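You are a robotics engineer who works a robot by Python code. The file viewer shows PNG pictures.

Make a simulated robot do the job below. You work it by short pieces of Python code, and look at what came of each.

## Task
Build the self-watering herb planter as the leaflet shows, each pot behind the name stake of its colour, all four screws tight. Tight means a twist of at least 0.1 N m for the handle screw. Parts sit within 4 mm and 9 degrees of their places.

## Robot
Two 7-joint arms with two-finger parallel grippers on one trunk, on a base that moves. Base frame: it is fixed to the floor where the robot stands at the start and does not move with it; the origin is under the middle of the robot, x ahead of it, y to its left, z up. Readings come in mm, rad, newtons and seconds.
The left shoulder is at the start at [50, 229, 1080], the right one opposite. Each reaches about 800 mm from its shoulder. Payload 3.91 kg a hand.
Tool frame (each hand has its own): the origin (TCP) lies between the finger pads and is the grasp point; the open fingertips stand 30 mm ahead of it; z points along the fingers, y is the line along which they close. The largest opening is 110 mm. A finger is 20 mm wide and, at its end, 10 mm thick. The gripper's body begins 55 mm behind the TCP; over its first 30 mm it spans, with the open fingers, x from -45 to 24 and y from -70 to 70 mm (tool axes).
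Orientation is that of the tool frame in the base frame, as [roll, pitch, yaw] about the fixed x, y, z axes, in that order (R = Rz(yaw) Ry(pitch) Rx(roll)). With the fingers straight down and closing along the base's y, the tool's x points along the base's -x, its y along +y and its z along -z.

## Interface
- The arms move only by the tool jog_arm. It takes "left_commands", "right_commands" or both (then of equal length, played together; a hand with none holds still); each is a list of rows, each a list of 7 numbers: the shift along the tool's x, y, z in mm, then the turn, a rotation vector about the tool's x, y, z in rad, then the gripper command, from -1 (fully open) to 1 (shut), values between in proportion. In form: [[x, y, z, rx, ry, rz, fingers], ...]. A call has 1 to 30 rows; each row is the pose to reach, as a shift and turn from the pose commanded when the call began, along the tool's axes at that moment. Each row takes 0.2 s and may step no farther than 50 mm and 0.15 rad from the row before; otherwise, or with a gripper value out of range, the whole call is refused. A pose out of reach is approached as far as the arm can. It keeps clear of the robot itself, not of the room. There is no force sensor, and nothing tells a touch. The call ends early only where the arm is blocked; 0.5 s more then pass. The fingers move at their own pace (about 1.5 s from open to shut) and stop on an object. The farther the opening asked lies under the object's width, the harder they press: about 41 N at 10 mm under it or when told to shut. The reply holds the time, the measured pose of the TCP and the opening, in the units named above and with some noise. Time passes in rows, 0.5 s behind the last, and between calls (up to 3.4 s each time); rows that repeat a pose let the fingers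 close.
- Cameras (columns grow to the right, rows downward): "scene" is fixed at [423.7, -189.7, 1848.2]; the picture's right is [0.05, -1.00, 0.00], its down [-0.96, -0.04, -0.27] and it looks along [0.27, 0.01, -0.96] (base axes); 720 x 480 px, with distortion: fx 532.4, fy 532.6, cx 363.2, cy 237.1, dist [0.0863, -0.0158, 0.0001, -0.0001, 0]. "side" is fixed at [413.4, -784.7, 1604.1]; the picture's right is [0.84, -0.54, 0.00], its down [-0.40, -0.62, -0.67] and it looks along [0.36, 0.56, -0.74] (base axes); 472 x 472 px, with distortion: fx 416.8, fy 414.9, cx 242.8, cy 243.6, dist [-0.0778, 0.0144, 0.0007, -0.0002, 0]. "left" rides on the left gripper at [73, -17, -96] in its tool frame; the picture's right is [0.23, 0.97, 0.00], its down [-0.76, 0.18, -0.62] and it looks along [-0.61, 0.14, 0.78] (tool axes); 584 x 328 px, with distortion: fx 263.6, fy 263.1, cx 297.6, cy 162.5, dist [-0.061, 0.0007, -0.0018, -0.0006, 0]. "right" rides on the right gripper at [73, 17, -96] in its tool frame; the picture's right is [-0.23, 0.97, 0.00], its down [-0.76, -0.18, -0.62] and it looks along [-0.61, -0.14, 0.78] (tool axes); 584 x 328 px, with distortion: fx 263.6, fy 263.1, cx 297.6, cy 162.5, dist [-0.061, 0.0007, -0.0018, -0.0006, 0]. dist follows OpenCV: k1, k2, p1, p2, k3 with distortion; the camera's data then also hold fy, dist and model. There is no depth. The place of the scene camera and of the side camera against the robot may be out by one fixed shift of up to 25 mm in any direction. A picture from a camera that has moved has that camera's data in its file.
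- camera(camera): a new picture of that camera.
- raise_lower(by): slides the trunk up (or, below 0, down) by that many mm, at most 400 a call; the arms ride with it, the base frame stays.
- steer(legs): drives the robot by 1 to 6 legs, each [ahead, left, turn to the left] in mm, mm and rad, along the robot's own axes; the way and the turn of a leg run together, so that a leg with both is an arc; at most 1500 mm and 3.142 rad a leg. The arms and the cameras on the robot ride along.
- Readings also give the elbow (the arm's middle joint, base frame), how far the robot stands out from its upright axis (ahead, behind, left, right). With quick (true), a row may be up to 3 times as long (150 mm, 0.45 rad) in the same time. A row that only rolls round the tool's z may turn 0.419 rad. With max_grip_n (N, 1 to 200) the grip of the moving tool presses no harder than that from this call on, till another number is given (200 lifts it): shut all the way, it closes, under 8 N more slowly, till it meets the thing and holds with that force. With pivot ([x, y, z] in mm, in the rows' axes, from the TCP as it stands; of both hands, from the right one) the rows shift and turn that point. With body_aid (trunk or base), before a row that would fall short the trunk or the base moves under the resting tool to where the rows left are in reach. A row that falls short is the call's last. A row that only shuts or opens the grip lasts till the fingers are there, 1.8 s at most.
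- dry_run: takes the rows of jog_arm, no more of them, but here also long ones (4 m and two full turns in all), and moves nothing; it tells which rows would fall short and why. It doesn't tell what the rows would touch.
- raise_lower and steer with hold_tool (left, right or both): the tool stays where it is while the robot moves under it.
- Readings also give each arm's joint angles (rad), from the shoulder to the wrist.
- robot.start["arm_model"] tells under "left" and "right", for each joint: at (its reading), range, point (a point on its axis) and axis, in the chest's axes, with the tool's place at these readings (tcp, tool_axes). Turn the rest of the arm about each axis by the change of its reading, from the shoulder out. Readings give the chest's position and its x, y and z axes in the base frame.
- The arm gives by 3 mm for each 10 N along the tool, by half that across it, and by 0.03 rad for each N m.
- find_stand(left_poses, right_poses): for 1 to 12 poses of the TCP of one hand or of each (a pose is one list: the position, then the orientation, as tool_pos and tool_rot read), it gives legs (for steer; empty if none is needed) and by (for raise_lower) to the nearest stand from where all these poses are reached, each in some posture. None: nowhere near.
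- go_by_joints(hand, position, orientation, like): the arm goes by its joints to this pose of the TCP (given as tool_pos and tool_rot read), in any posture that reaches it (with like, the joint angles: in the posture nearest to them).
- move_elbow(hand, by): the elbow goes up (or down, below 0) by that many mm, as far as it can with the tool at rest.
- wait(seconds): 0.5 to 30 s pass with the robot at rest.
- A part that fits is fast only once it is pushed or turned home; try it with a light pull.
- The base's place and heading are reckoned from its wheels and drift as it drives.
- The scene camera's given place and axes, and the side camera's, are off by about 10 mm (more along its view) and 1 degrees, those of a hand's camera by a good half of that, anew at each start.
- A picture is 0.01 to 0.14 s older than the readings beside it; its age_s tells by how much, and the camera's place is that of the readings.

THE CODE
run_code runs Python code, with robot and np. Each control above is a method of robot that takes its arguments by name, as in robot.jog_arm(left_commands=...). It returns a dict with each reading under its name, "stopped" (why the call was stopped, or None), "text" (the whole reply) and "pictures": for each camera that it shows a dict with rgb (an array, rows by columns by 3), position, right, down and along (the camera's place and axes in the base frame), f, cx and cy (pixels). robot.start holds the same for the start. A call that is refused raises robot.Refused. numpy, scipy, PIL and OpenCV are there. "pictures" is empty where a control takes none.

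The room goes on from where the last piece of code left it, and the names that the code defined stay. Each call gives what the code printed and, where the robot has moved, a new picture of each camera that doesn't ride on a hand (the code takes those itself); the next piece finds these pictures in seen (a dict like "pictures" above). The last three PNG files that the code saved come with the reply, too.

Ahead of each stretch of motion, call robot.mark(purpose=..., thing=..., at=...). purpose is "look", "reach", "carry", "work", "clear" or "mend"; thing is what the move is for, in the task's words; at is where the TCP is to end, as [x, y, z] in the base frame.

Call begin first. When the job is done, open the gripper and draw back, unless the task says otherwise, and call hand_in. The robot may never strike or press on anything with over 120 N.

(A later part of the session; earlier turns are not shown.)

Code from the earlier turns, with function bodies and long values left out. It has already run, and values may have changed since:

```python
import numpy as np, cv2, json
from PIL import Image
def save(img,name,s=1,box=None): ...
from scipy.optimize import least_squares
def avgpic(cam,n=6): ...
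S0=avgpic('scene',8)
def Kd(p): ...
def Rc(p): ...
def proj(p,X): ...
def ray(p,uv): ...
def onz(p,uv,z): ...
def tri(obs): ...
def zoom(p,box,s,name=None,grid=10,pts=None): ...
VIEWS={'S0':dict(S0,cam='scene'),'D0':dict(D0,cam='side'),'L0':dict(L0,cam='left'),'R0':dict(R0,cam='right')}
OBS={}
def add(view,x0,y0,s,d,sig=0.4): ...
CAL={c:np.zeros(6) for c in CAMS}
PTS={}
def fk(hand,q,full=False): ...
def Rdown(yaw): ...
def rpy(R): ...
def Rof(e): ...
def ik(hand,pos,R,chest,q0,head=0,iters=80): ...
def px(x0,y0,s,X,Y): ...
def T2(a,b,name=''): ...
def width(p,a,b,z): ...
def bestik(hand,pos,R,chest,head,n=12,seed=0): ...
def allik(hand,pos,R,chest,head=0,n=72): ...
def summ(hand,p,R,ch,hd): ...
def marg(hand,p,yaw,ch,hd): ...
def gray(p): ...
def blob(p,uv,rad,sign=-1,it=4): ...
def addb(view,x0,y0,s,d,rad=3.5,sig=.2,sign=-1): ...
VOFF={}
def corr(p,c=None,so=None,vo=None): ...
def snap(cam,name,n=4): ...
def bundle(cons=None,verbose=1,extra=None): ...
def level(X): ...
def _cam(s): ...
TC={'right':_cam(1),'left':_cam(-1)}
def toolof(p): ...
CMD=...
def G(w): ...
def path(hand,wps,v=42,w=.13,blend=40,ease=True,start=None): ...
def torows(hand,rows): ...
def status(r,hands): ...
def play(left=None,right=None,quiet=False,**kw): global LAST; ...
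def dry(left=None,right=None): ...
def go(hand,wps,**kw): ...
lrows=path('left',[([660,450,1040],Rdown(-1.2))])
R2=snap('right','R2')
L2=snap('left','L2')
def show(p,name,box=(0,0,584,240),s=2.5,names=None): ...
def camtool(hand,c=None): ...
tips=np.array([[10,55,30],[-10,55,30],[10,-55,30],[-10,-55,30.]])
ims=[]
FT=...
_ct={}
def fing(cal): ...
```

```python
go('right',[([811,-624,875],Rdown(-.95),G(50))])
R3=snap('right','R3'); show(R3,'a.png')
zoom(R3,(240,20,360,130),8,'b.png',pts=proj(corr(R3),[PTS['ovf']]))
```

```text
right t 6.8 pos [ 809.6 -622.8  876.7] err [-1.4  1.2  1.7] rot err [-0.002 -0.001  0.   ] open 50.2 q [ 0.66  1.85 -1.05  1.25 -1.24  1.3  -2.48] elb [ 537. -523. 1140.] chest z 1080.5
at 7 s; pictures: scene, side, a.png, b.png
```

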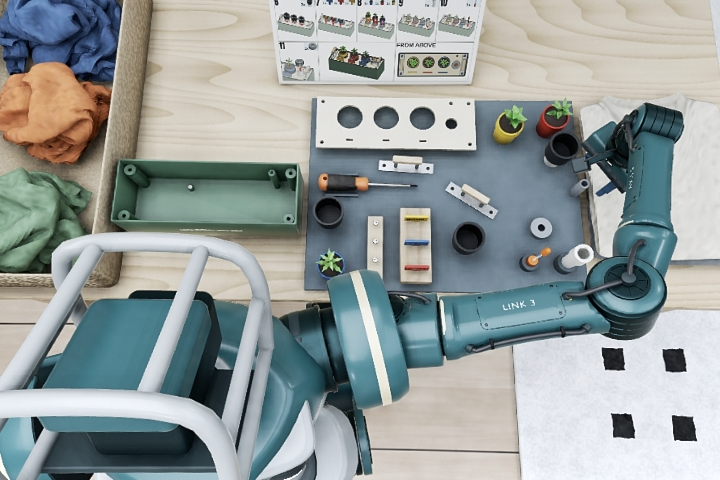

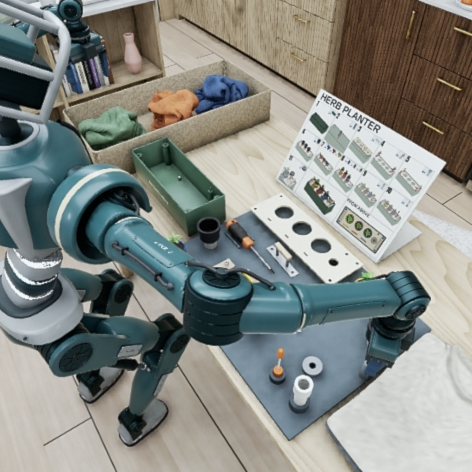

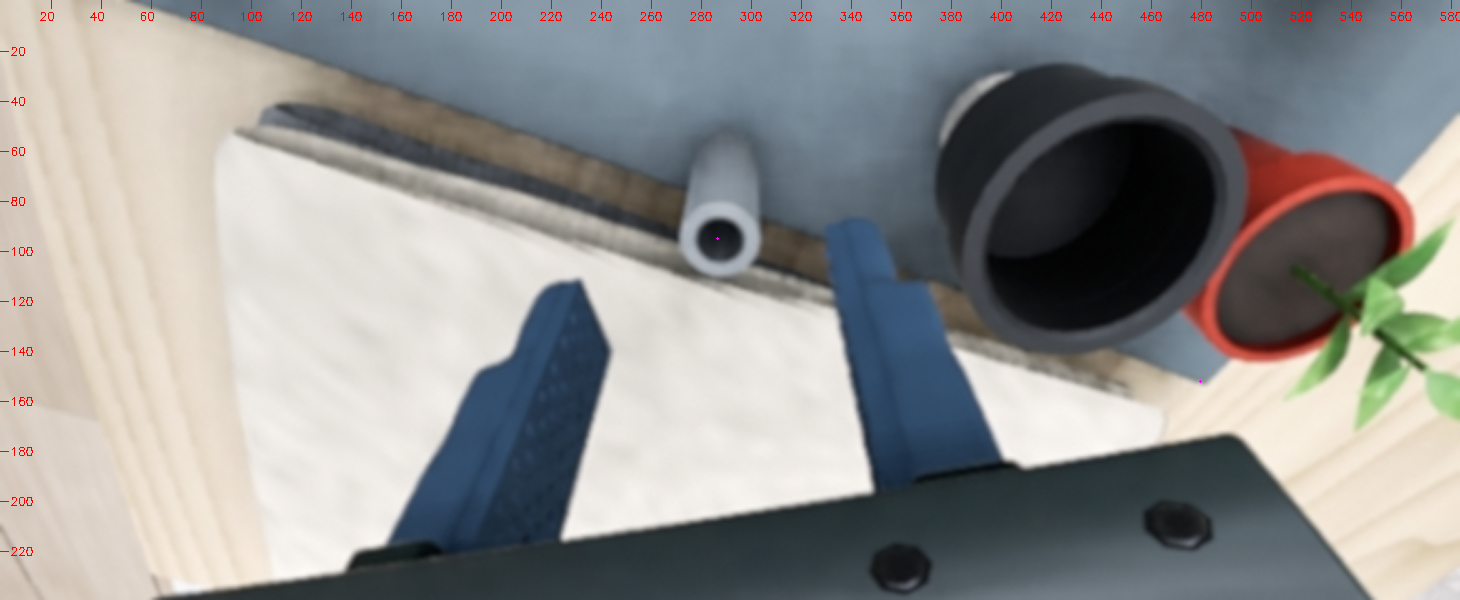

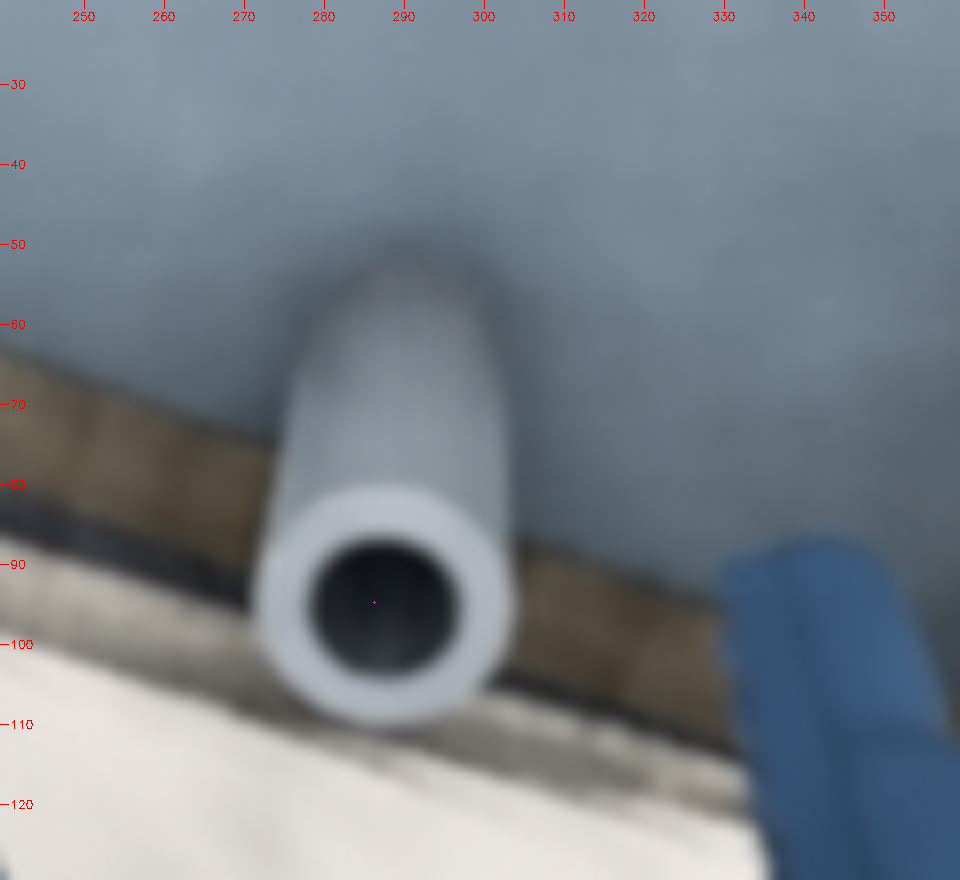

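```python
from scipy.ndimage import map_coordinates, gaussian_filter1d
def samp(p,uv):
    im=p['fl'] if 'fl' in p else p['rgb'].astype(float)
    return np.stack([map_coordinates(im[...,c],[uv[:,1],uv[:,0]],order=3 if len(uv)<0 else 1,mode='nearest') for c in range(3)],1)
def edge1(q,A,B,sign=0,n=41):
    """strongest edge between 3D points A and B -> pixel, strength"""
    s=np.linspace(0,1,n)[:,None]; uv=proj(q,A+(B-A)*s)
    if uv.min()<1 or uv[:,0].max()>q['rgb'].shape[1]-2 or uv[:,1].max()>q['rgb'].shape[0]-2: return None,0
    L=np.linalg.norm(uv[-1]-uv[0])/(n-1); c=samp(q,uv); d=gaussian_filter1d(c,max(.7/L,.6),axis=0,order=1,mode='nearest')/L
    g=np.linalg.norm(d,axis=1) if sign==0 else sign*d.mean(1)*1.7
    i=np.argmax(g)
    if i<2 or i>n-3: return None,0
    o=(g[i-1]-g[i+1])/(2*(g[i-1]-2*g[i]+g[i+1])-1e-9)
    return uv[i]+(uv[i+1]-uv[i-1])/2*o,g[i]
def circle(q,c,rad,win=2.5,sign=0,ang=None,fixr=False,thr=4,ret=False,it=2):
    c=np.array(c,float); ang=np.linspace(0,2*np.pi,60,endpoint=False) if ang is None else ang
    for k in range(it):
        U=[]
        for a in ang:
            e=np.array([np.cos(a),np.sin(a),0]); u,g=edge1(q,c+e*max(rad-win,0),c+e*(rad+win),sign)
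            if g>thr: U.append(u)
        U=np.array(U); X=onz(q,U,c[2])[:,:2]
        s=least_squares(lambda x:np.linalg.norm(X-x[:2],axis=1)-(rad if fixr else x[2]),[c[0],c[1],rad],loss='cauchy',f_scale=.25)
        c[:2]=s.x[:2]; rad=rad if fixr else s.x[2]; win=max(win*.7,min(win,1.8))
    out=(c,rad,np.median(np.abs(s.fun)),len(U))
    return out+(U,) if ret else out
def addc(view,name,rad,c=None,sig=.25,**kw):
    q=corr(VIEWS[view]); o=circle(q,PTS[name] if c is None else c,rad,**kw); u=proj(q,o[0])[0]; OBS[(view,name)]=(u[0],u[1],sig)
    print(view,name,np.round(o[0],1),'r',round(o[1],2),'res',round(o[2],2),o[3]); return o
addc('R3','ovf',5,sign=1); print(circle(corr(R3),PTS['ovf'],9,win=2))
add('R3',0,0,2.5,dict(matBR=(1206,384)),.8)
def refit(names): bundle(level,verbose=names,extra=fing)
refit(['ovf','spig'])
o=PTS['ovf']
go('right',[([o[0],o[1],o[2]+8],)],v=25)
def grip(hand,w=None,g=None,**kw):
    g=G(w) if g is None else g
    return play(**{hand:[(CMD[hand][0],CMD[hand][1],g)]},**kw)
grip('right',0)
R4=snap('right','R4'); show(R4,'a.png')
```

```text
R3 ovf [ 812.1 -624.2  821.5] r 5.68 res 0.02 60
(array([ 812.0638482 , -624.09183512,  821.51615072]), np.float64(9.735593731708432), np.float64(0.10410851357054263), 60)
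cost 65.0 n 156
scene [-0.017   0.0094  0.0035] [ 8.3  9.9 30.9] +- [0.0027 0.0019 0.0014] [2.3 2.8 1.2]
side [-0.0024  0.0006  0.0069] [-4.1 18.1 -8.2] +- [0.0022 0.0021 0.0016] [2.1 2.5 1.6]
left [-0.005  -0.0005 -0.0025] [ 5.7  5.7 -2.8] +- [0.004  0.0028 0.0018] [0.5 0.7 0.6]
right [-0.0084 -0.0053 -0.0006] [8.  3.  5.7] +- [0.0024 0.0021 0.0016] [0.4 0.4 0.5]
{'0': [-0.866, 2.408, -0.004], 'A': [0.0, 0.0, 0.0]}
ovf [ 811.7 -623.9  821.9] [0.5 0.8 1.1] {}
spig [787.2 163.5 775.9] [1.2 1.3 1.8] {'L0': [0.0, 1.1]}
right t 7.7 pos [ 812.6 -623.9  829.2] err [ 0.9 -0.  -0.7] rot err [-0.002 -0.001  0.   ] open 50.2 q [ 0.64  1.79 -1.14  1.23 -1.22  1.19 -2.49] elb [ 550. -524. 1124.] chest z 1080.6
right t 8.6 pos [ 812.5 -623.4  829.5] err [ 0.8  0.5 -0.4] rot err [-0.001 -0.002  0.   ] open 17.5 q [ 0.64  1.8  -1.14  1.23 -1.22  1.19 -2.49] elb [ 546. -522. 1122.] chest z 1080.5
at 9 s; pictures: scene, side, a.png
```

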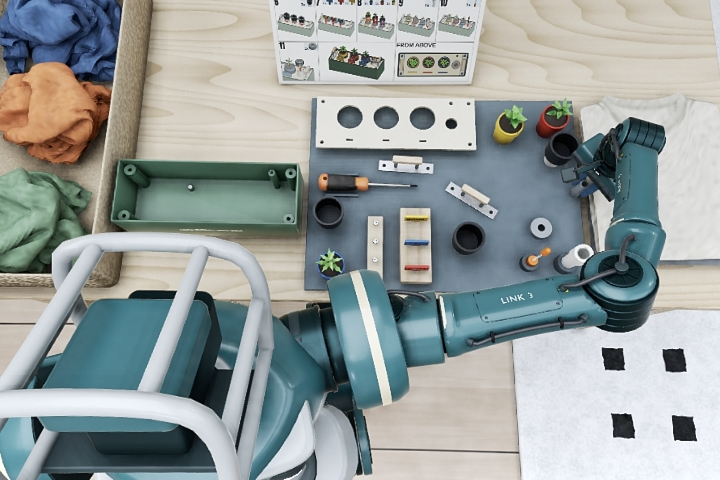

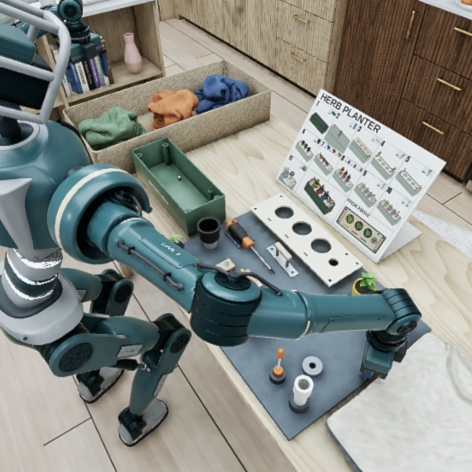

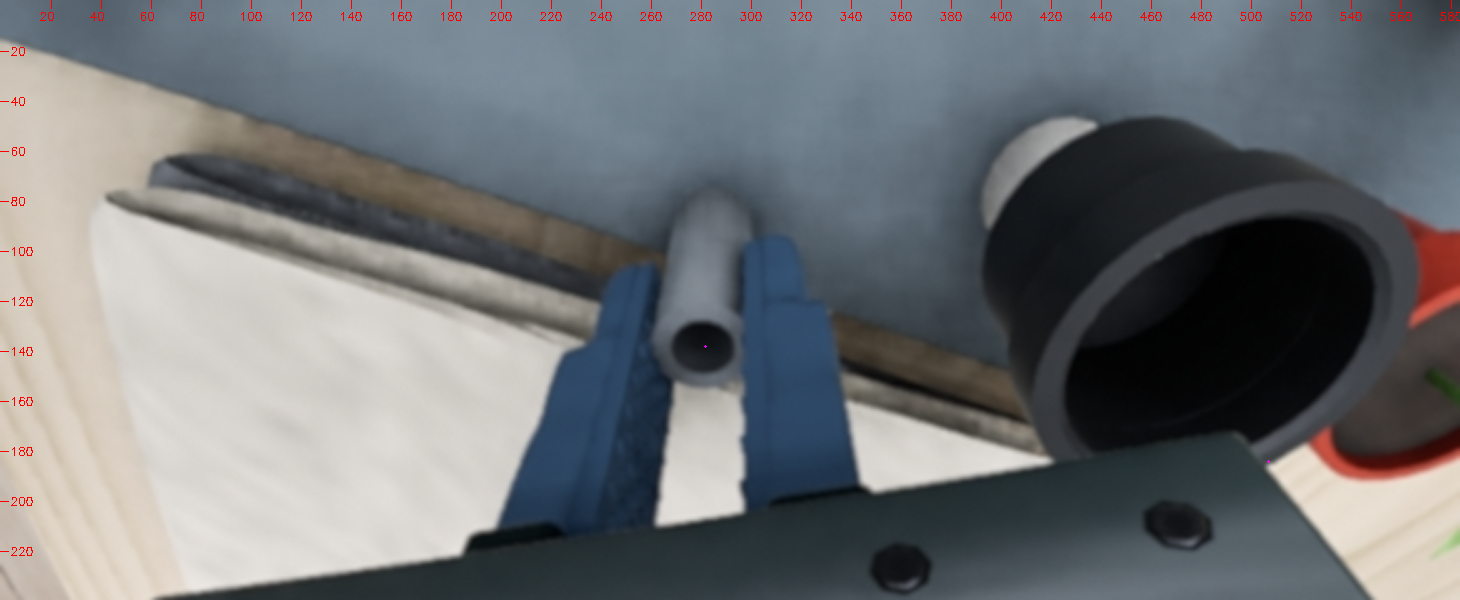

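```python
robot.mark(purpose='carry',thing='overflow tube',at=[787,163,835])
p=CMD['right'][0]
go('right',[([p[0],p[1],945],),([735,50,948],Rdown(-.05))])
R5=snap('right','R5'); show(R5,'a.png')
```

```text
right t 13.1 pos [734.9  50.2 949.8] err [-0.1  0.2  1.8] rot err [0.002 0.002 0.001] open 17.5 q [ 1.59  0.42 -1.4   1.94 -1.49  1.73 -1.26] elb [ 789. -239. 1089.] chest z 1082.9
at 13 s; pictures: scene, side, a.png
```

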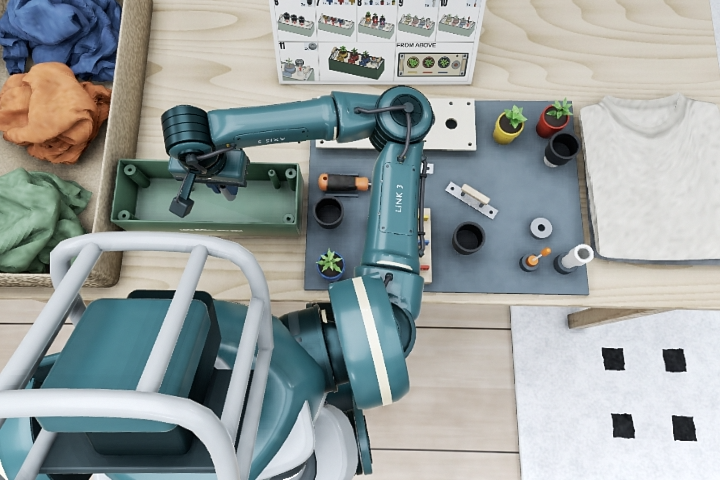

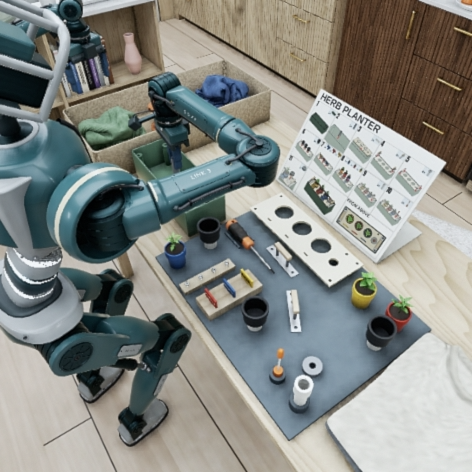

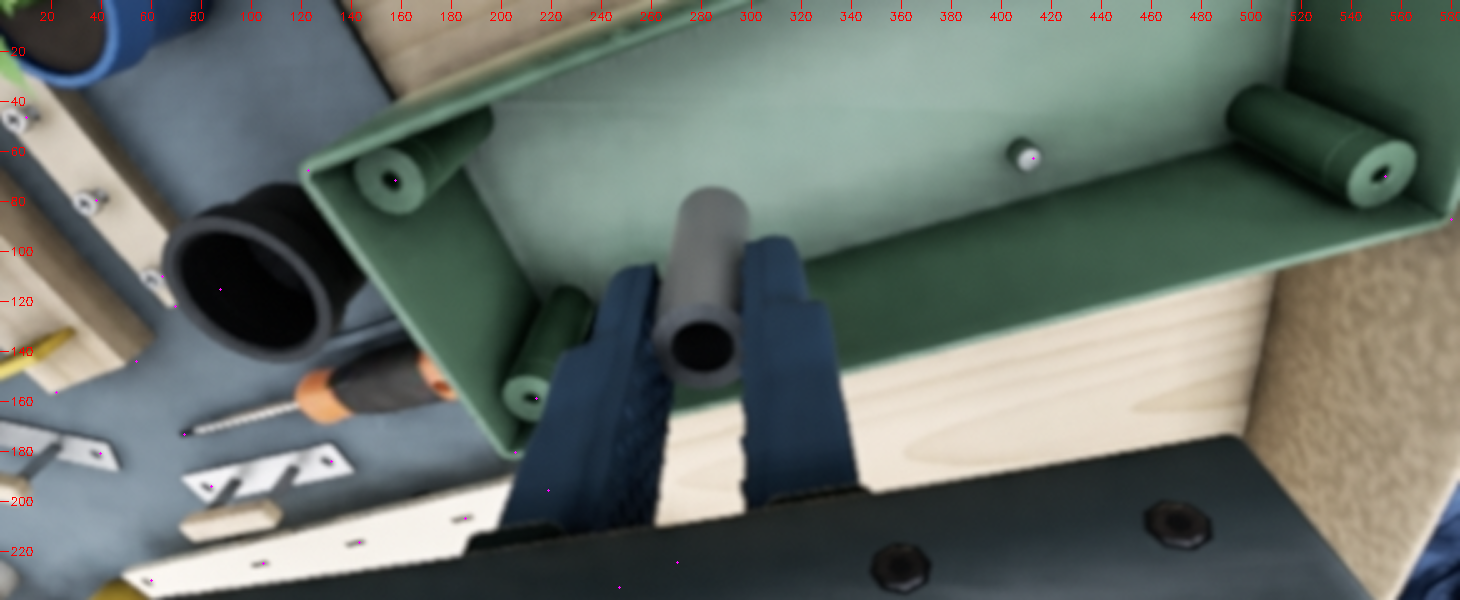

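```python
def diffscene(ref=None,name='c.png'):
    a=avgpic('scene',3); b=ref or S0
    d=np.abs(a['fl']/a['fl'].mean()*b['fl'].mean()*0+a['fl']-b['fl']).mean(2)
    im=np.vstack([a['rgb'][80:300,90:620],np.repeat(np.clip(d[80:300,90:620]*4,0,255).astype(np.uint8)[...,None],3,2)])
    save(im,name,2.5); return a
diffscene()
for n in('pFR','pBL'): addc('R5',n,3,sign=1,win=2.5)
for n in('pFR','pBL'): print(circle(corr(R5),PTS[n],11,win=2))
addb('R5',0,0,2.5,dict(pBR=(531,398)),5,.3)
addb('R5',0,0,2.5,dict(h1a=(328,461),h1b=(209,488),h2a=(97,453),dkFR=(148,581)),3.5,.5)
add('R5',0,0,2.5,dict(sl3=(260,563),sl2=(356,543),sl1=(462,518),s2=(16,120),s3=(87,204),s4=(154,280)),.6)
zoom(R5,(385,40,435,85),16,'a.png',pts=proj(corr(R5),[PTS['spig']]))
refit(['spig','pBL','pBR','pFR','pFL'])
zoom(R5,(0,20,100,130),9,'b.png')
```

```text
R5 pFR [710.  -52.3 840. ] r 2.87 res 0.05 60
R5 pBL [793.5 256.2 839.8] r 2.66 res 0.08 60
(array([709.7557523 , -52.72881777, 839.97660328]), np.float64(10.942431641806579), np.float64(0.10074475860643517), 60)
(array([793.74109096, 256.78163585, 839.82230661]), np.float64(11.063775424325067), np.float64(0.08559678755289024), 60)
cost 73.4 n 182
scene [-0.0179  0.0093  0.0025] [ 8.7  8.9 31.9] +- [0.0025 0.0017 0.0011] [2.  2.6 1. ]
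side [-0.003  -0.0006  0.0066] [-2.9 17.2 -7.1] +- [0.0021 0.0019 0.0015] [1.9 2.4 1.4]
left [-0.0026 -0.0014 -0.0038] [ 5.9  6.1 -2.9] +- [0.0035 0.0025 0.0017] [0.5 0.6 0.5]
right [-0.0087 -0.0032 -0.0003] [7.7 3.  5.6] +- [0.002  0.0017 0.0013] [0.3 0.4 0.5]
{'0': [-0.084, 1.383, -0.003], 'A': [0.0, 0.0, 0.0]}
pBL [793.9 257.2 840.3] [0.7 0.7 0.8] {}
pBR [802.2 -49.  840.4] [0.5 0.4 0.8] {'D0': [0.7, 0.8]}
pFL [702.  254.3 840.3] [0.7 0.8 0.8] {'D0': [-0.6, 0.0], 'L0': [0.8, -1.0]}
pFR [710.3 -51.3 840.2] [0.5 0.5 0.8] {'D0': [0.7, 0.5], 'L0': [-0.2, -2.7]}
spig [786.4 162.4 776.9] [1.  1.1 1.6] {'L0': [0.1, 1.2]}
at 13 s; pictures: c.png, a.png, b.png
```

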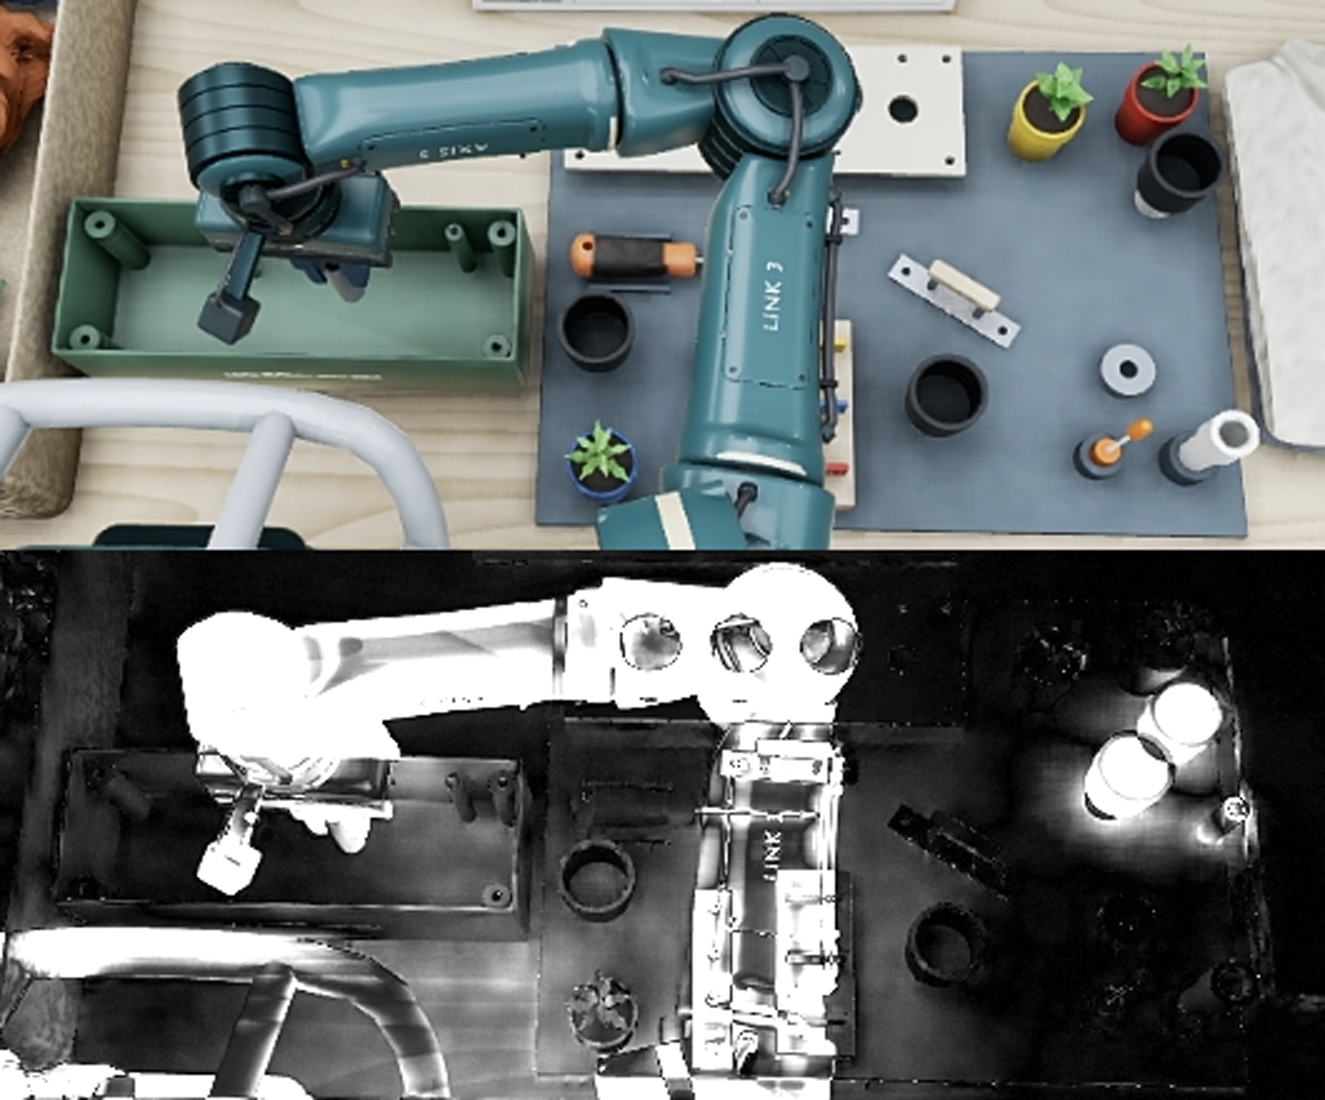

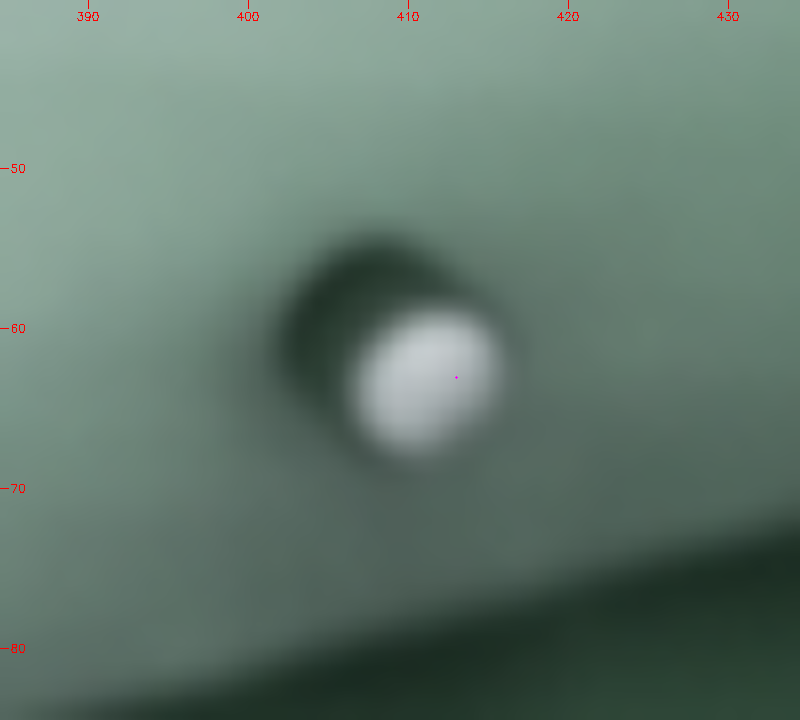

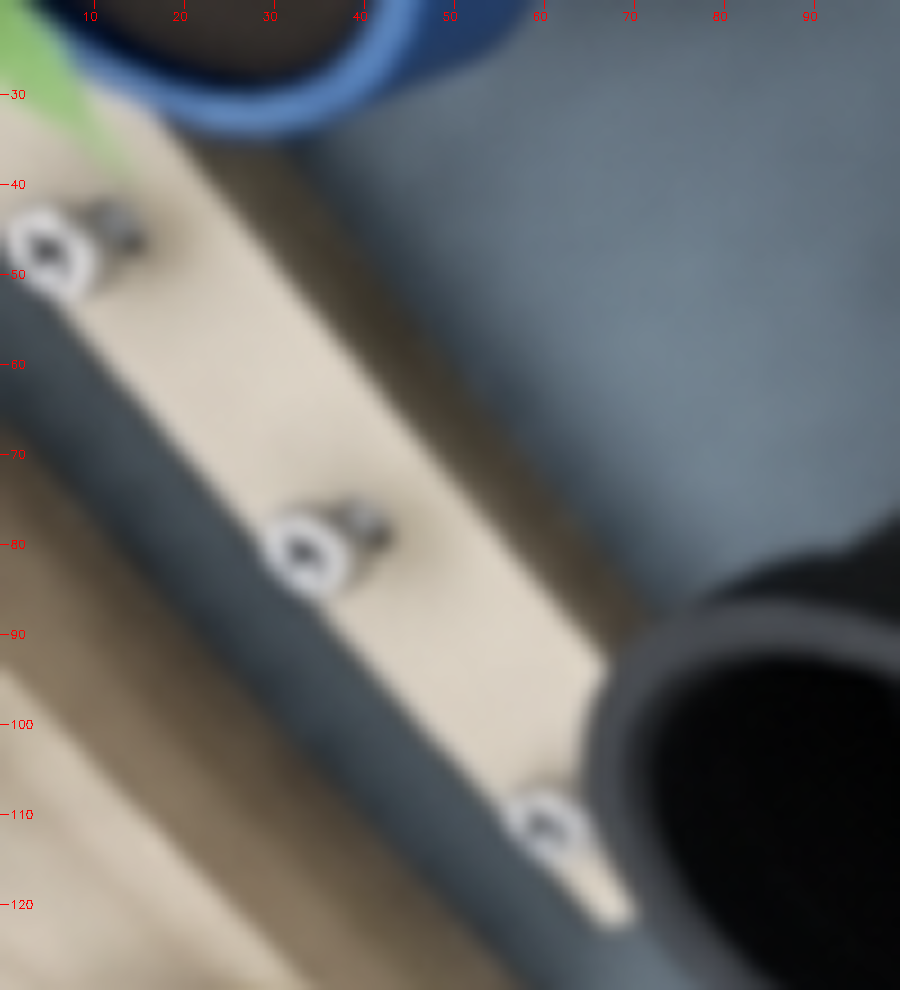

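```python
OBS.pop(('L0','pFR'));OBS[('R5','spig')]=(411,63.3,.3)
refit(['spig'])
s=PTS['spig']
go('right',[([s[0],s[1],935],Rdown(.03)),([s[0],s[1],880],)],v=[40,25],blend=25)
R6=snap('right','R6'); show(R6,'a.png')
def tv(p):  # the picture with its camera in the tool frame
    q=camtool(p['cam']); q['rgb']=p['rgb']; q['fl']=p['fl']; return q
q=tv(R6); print(circle(q,[0,0,8],5.6,sign=1)); o=circle(q,[0,0,67.5],9.7,ang=np.linspace(-1.2,1.2,25),ret=True);print(o[:4])
zoom(R6,(245,35,335,160),8,'b.png',pts=np.r_[o[4],proj(corr(R6),[s])])
```

```text
cost 67.3 n 182
scene [-0.0174  0.0094  0.0026] [ 8.7  9.4 32.1] +- [0.0025 0.0017 0.0011] [2.  2.6 1. ]
side [-0.003  -0.0005  0.0067] [-3.  17.1 -7.1] +- [0.0021 0.0019 0.0015] [1.9 2.4 1.4]
left [-0.0028 -0.0019 -0.0041] [ 6.   6.  -2.9] +- [0.0035 0.0025 0.0017] [0.5 0.6 0.5]
right [-0.0089 -0.0035 -0.0003] [7.7 2.9 5.6] +- [0.002  0.0016 0.0013] [0.3 0.4 0.5]
{'0': [0.264, 2.072, -0.004], 'A': [0.0, 0.0, 0.0]}
spig [786.6 162.  777.5] [0.9 0.8 1.4] {'L0': [-0.0, 1.2]}
right t 14.9 pos [787.1 162.5 879.9] err [ 0.5  0.5 -0.1] rot err [ 0.004 -0.001  0.005] open 17.5 q [ 1.5   0.09 -1.52  1.41 -1.65  1.6  -1.56] elb [ 783. -138. 1061.] chest z 1082.9
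(array([ 1.12692367, -0.40109126,  8.        ]), np.float64(5.727592012994238), np.float64(0.03500691163958214), 60)
(array([-0.45484138, -1.13598223, 67.5       ]), np.float64(10.046343681956007), np.float64(0.03660298178276733), 23)
at 15 s; pictures: scene, side, a.png, b.png
```

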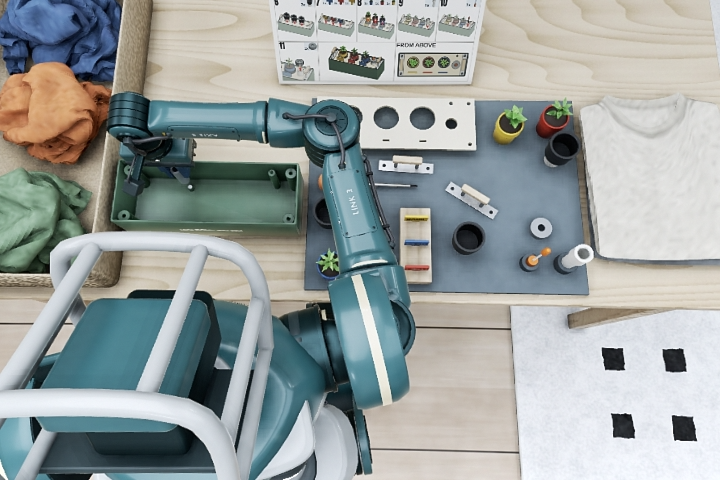

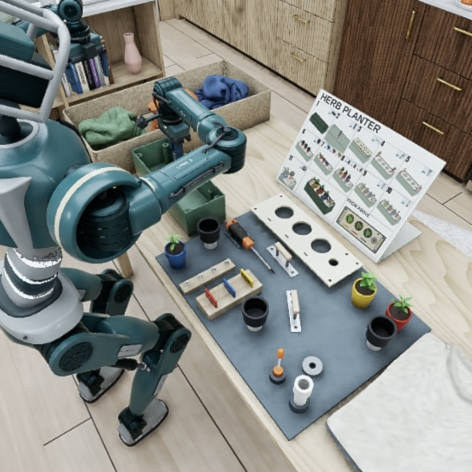

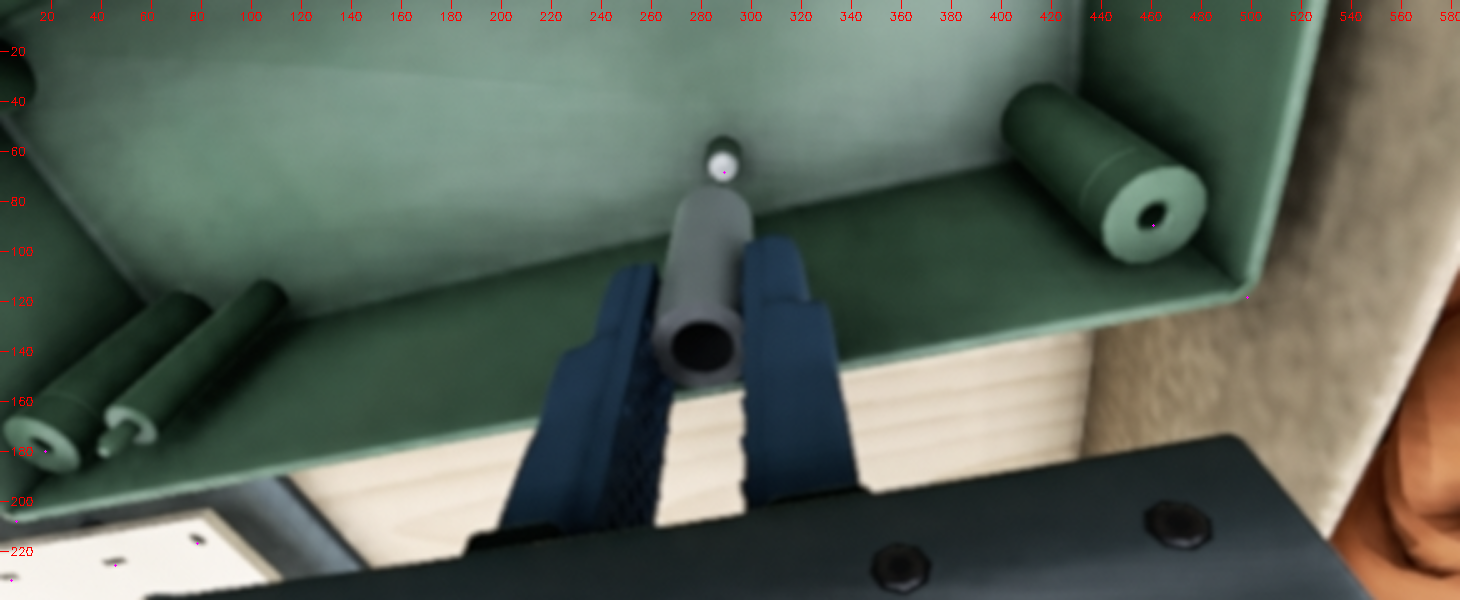

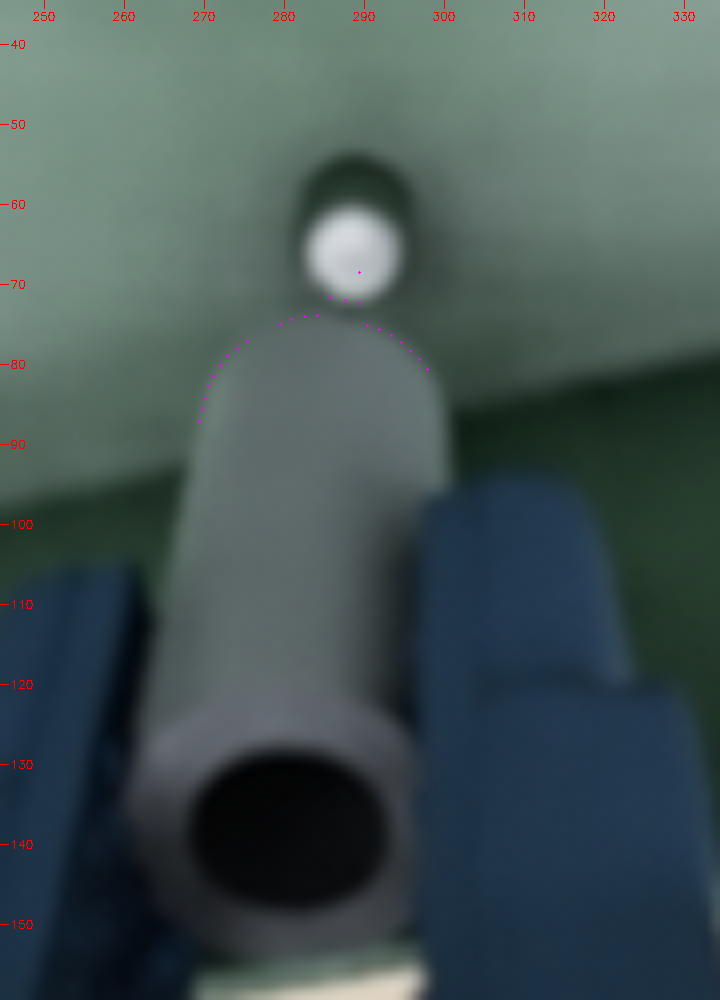

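```python
addb('R6',0,0,1,dict(spig=(289,66.8)),9,.3,sign=1)
addc('R6','pBL',2.8,c=onz(corr(R6),[(461,85.5)],840.3)[0],sign=1)
addb('R6',0,0,2.5,dict(dkFL=(198,540)),4.5,.5); add('R6',0,0,2.5,dict(sl1=(114,562),pBR=(41,445)),.7)
refit(['spig','pBL','pBR','matFL','ovf'])
print('VOFF',np.round(VOFF['R6'],3),'tool from cam',toolof(R6)[0], 'cmd',CMD['right'][0])
q=tv(R6)
for z in(7,8,9): print(circle(q,[0,0,z],5.6,sign=1)[:2])
ang=np.r_[np.linspace(-1.4,-.35,14),np.linspace(.75,1.5,12)]
for z in(65.5,67.5): print(circle(q,[0,0,z],9.75,ang=ang,win=1.5,fixr=True,thr=2))
for z in(100,102,104): print(z,np.round(onz(q,[OBS[('R6','spig')][:2]],z),2))
print(circle(q,[0,-1,115],5.3,ang=np.linspace(-1.5,1.5,25),sign=1,win=2))
```

```text
R6 pBL [791.5 256.5 840.3] r 2.98 res 0.09 60
cost 72.3 n 192
scene [-0.0181  0.0091  0.0013] [ 9.1  9.2 32.2] +- [0.0024 0.0016 0.0009] [1.9 2.6 0.9]
side [-0.0035 -0.0018  0.0062] [-2.  17.  -7.1] +- [0.0021 0.0018 0.0014] [1.9 2.4 1.3]
left [ 0.0001 -0.0002 -0.0047] [ 5.8  6.5 -2.9] +- [0.0032 0.0024 0.0017] [0.5 0.6 0.5]
right [-0.0076 -0.0032 -0.0014] [7.7 3.1 5.8] +- [0.002  0.0015 0.0011] [0.3 0.4 0.5]
{'0': [0.308, 1.582, -0.004], 'A': [0.0, 0.0, 0.0]}
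matFL [588.2 -83.6 763.7] [0.7 0.7 1.1] {}
ovf [ 811.7 -623.3  822.7] [0.5 0.6 0.9] {}
pBL [792.9 257.1 839.8] [0.6 0.6 0.7] {}
pBR [801.5 -49.1 840.1] [0.5 0.4 0.7] {'D0': [0.7, 0.8], 'R6': [0.6, 0.5]}
spig [785.6 161.7 777.5] [0.6 0.5 1. ] {'L0': [-0.1, 1.4]}
VOFF [ 0.    -0.001 -0.     0.719  0.094  0.36 ] tool from cam [786.9222766  160.8220975  879.54669726] cmd [786.6224236  161.99901446 880.        ]
(array([ 1.70671836, -0.16036061,  7.        ]), np.float64(5.6656643934828095))
(array([ 1.07282276, -0.39216866,  8.        ]), np.float64(5.722045560312941))
(array([ 0.43915637, -0.62431107,  9.        ]), np.float64(5.778505561138726))
(array([ 0.64223126, -0.84381003, 65.5       ]), 9.75, np.float64(0.035085095043609016), 26)
(array([ 1.73253527e-02, -1.10581027e+00,  6.75000000e+01]), 9.75, np.float64(0.05978887420241463), 26)
100 [[  2.98   0.92 100.  ]]
102 [[  2.33   0.69 102.  ]]
104 [[  1.69   0.46 104.  ]]
(array([  1.31015726,   0.47231411, 115.        ]), np.float64(6.0990343789010755), np.float64(0.05232460987549725), 25)
at 15 s; pictures: none, as the robot has not moved
```

```python
robot.mark(purpose='work',thing='overflow tube',at=[784.6,163.7,830])
p=CMD['right'][0]+[-2.0,1.7,0]
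go('right',[([p[0],p[1],850],),([p[0],p[1],830],)],v=[15,5],blend=3)
R7=snap('right','R7'); print(toolof(R7)[0]); q=tv(R7); print(circle(q,[0,0,8],5.6,sign=1)[:2])
zoom(R7,(225,35,355,160),7,'b.png')
```

```text
right t 16.6 pos [785.4 164.2 830.9] err [0.8 0.5 0.9] rot err [-0.003 -0.009 -0.   ] open 17.5 q [ 1.43  0.07 -1.58  1.39 -1.72  1.53 -1.56] elb [ 776. -138. 1037.] chest z 1082.9
[787.9601034 164.2557339 831.4108769]
(array([ 1.07982579, -0.40626683,  8.        ]), np.float64(5.718877812742369))
at 17 s; pictures: scene, side, b.png
```

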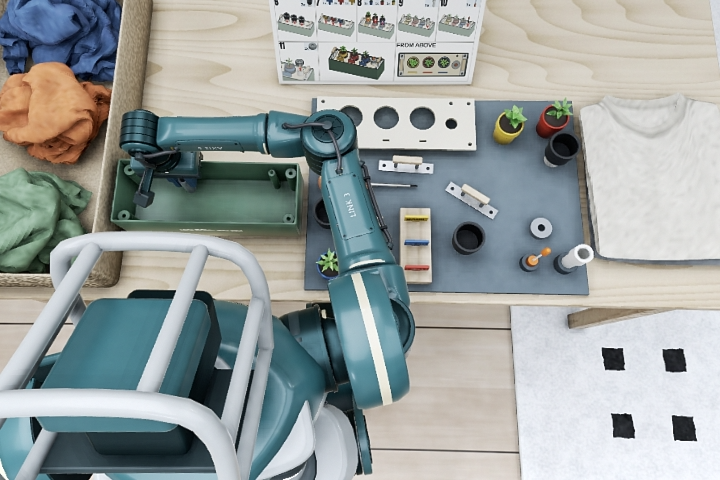

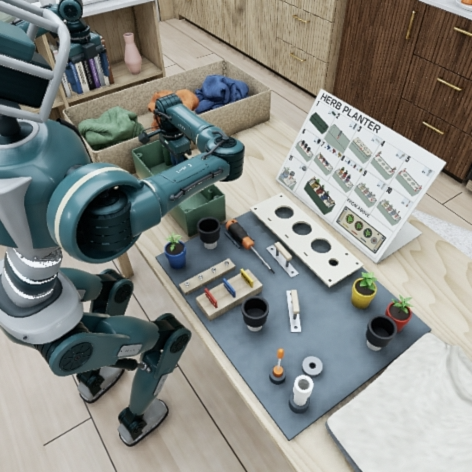

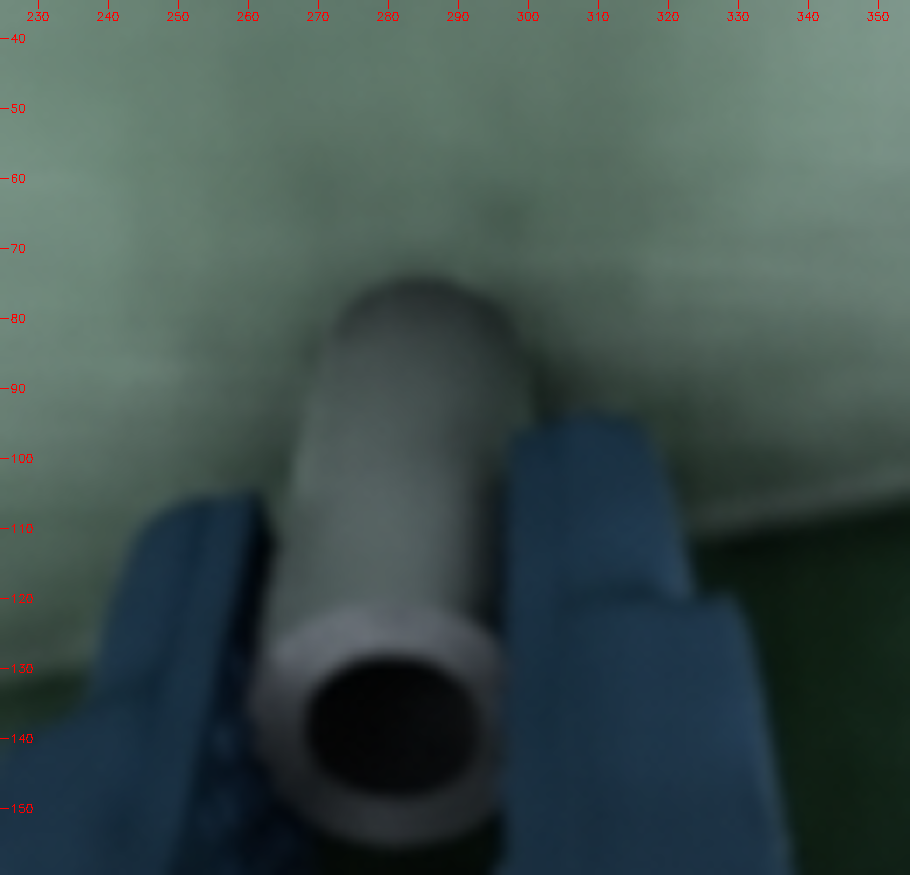

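```python
p=CMD['right'][0].copy()
go('right',[([p[0]+.5,p[1],823],)],v=4)
R8=snap('right','R8'); print(toolof(R8)[0])
def postin(p,z=-10):
    q=tv(p); T,R=toolof(p); c=R.T@(PTS['pBL']-T); o=circle(q,c,11,win=3); return np.round(o[0],2),round(o[1],2),np.round(proj(q,o[0])[0],2)
print(postin(R7),postin(R8)); print(circle(tv(R8),[0,0,8],5.6,sign=1)[:2])
go('right',[([p[0]+.5,p[1],833.5],)],v=5)
R9=snap('right','R9'); print(toolof(R9)[0]); print(postin(R9)); print(circle(tv(R9),[0,0,8],5.6,sign=1)[:2])
Image.fromarray(np.vstack([zoom(x,(200,40,584,200),3) for x in(R7,R8,R9)])).save('a.png')
```

```text
right t 17.3 pos [786.9 162.1 829.8] err [ 1.8 -1.6  6.8] rot err [ 0.001 -0.002  0.003] open 17.5 q [ 1.42  0.07 -1.58  1.38 -1.71  1.52 -1.57] elb [ 777. -135. 1034.] chest z 1081.7
[787.6213924  162.37504942 831.12971425]
(array([-10.2 ,  94.87,  -8.56]), np.float64(11.07), array([513.67, 140.34])) (array([-10.24,  95.92,  -8.74]), np.float64(11.17), array([516.5 , 140.21]))
(array([ 1.05975528, -0.43669479,  8.        ]), np.float64(5.73200666407708))
right t 18.3 pos [786.9 162.  829.8] err [ 1.8 -1.7 -3.7] rot err [ 0.001 -0.001  0.003] open 17.5 q [ 1.43  0.08 -1.58  1.39 -1.71  1.52 -1.56] elb [ 778. -137. 1038.] chest z 1081.0
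[787.71801076 162.35950648 831.13697354]
(array([-10.27,  95.98,  -8.67]), np.float64(11.17), array([516.52, 140.15]))
(array([ 1.11627079, -0.42137364,  8.        ]), np.float64(5.747599822934767))
at 18 s; pictures: scene, side, a.png
```

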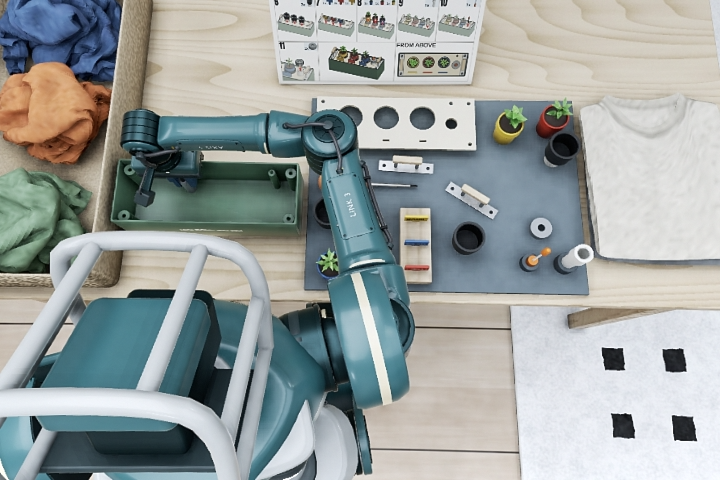

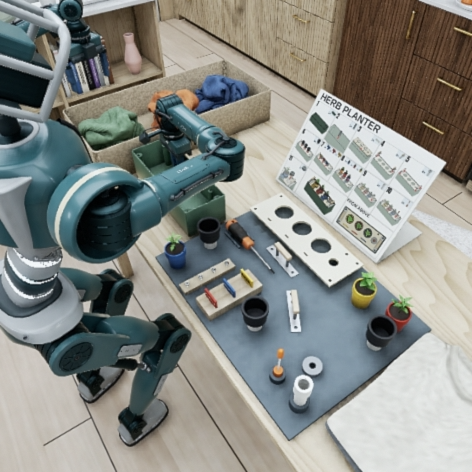

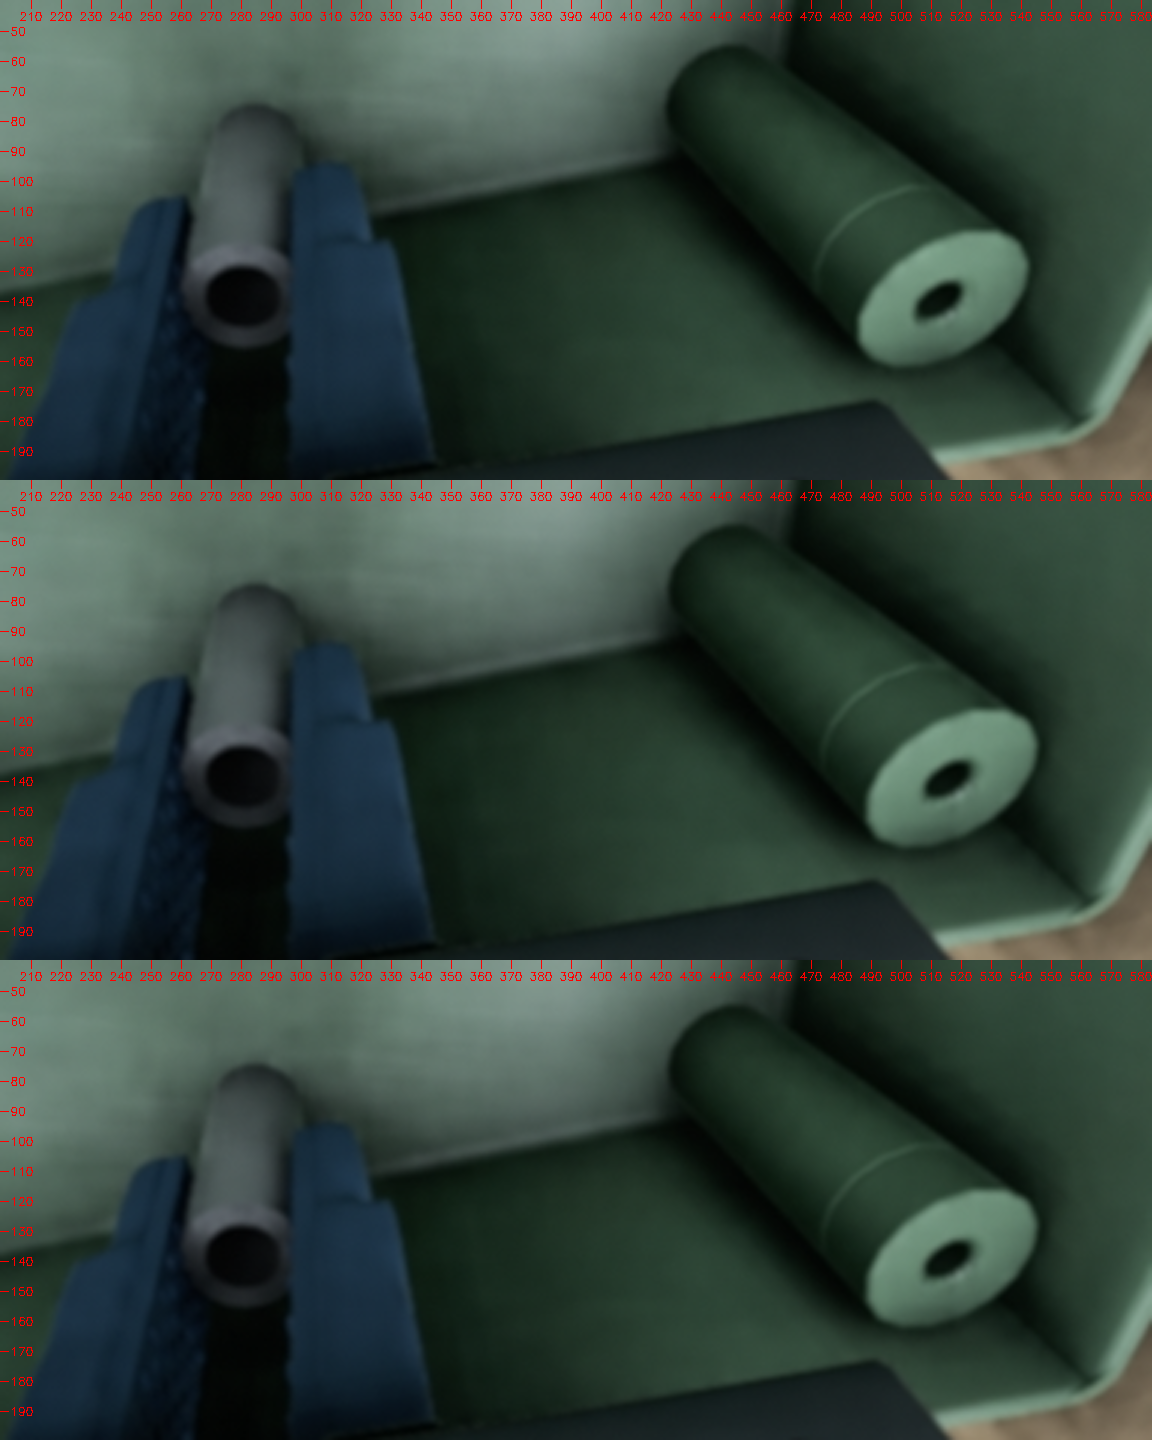

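```python
robot.mark(purpose='clear',thing='overflow tube',at=[786,163,930])
p=CMD['right'][0].copy()
grip('right',42,quiet=True)
rows=path('right',[([p[0],p[1],925],),([935,-268,900],Rdown(.026),G(62))],blend=30)
dry(right=rows+path('right',[([957,-268,812],)],start=rows[-1]))
robot.mark(purpose='reach',thing='deck',at=[957,-268,812])
play(right=rows)
R10=snap('right','R10'); show(R10,'a.png')
```

```text
DRY every row is in reach
right t 22.6 pos [ 935.3 -266.   900.3] err [0.3 2.  0.3] rot err [ 0.004 -0.003 -0.001] open 62.4 q [ 1.46  1.17 -1.4   1.6  -1.61  1.64 -2.45] elb [ 695. -449. 1071.] chest z 1081.0
at 23 s; pictures: scene, side, a.png
```

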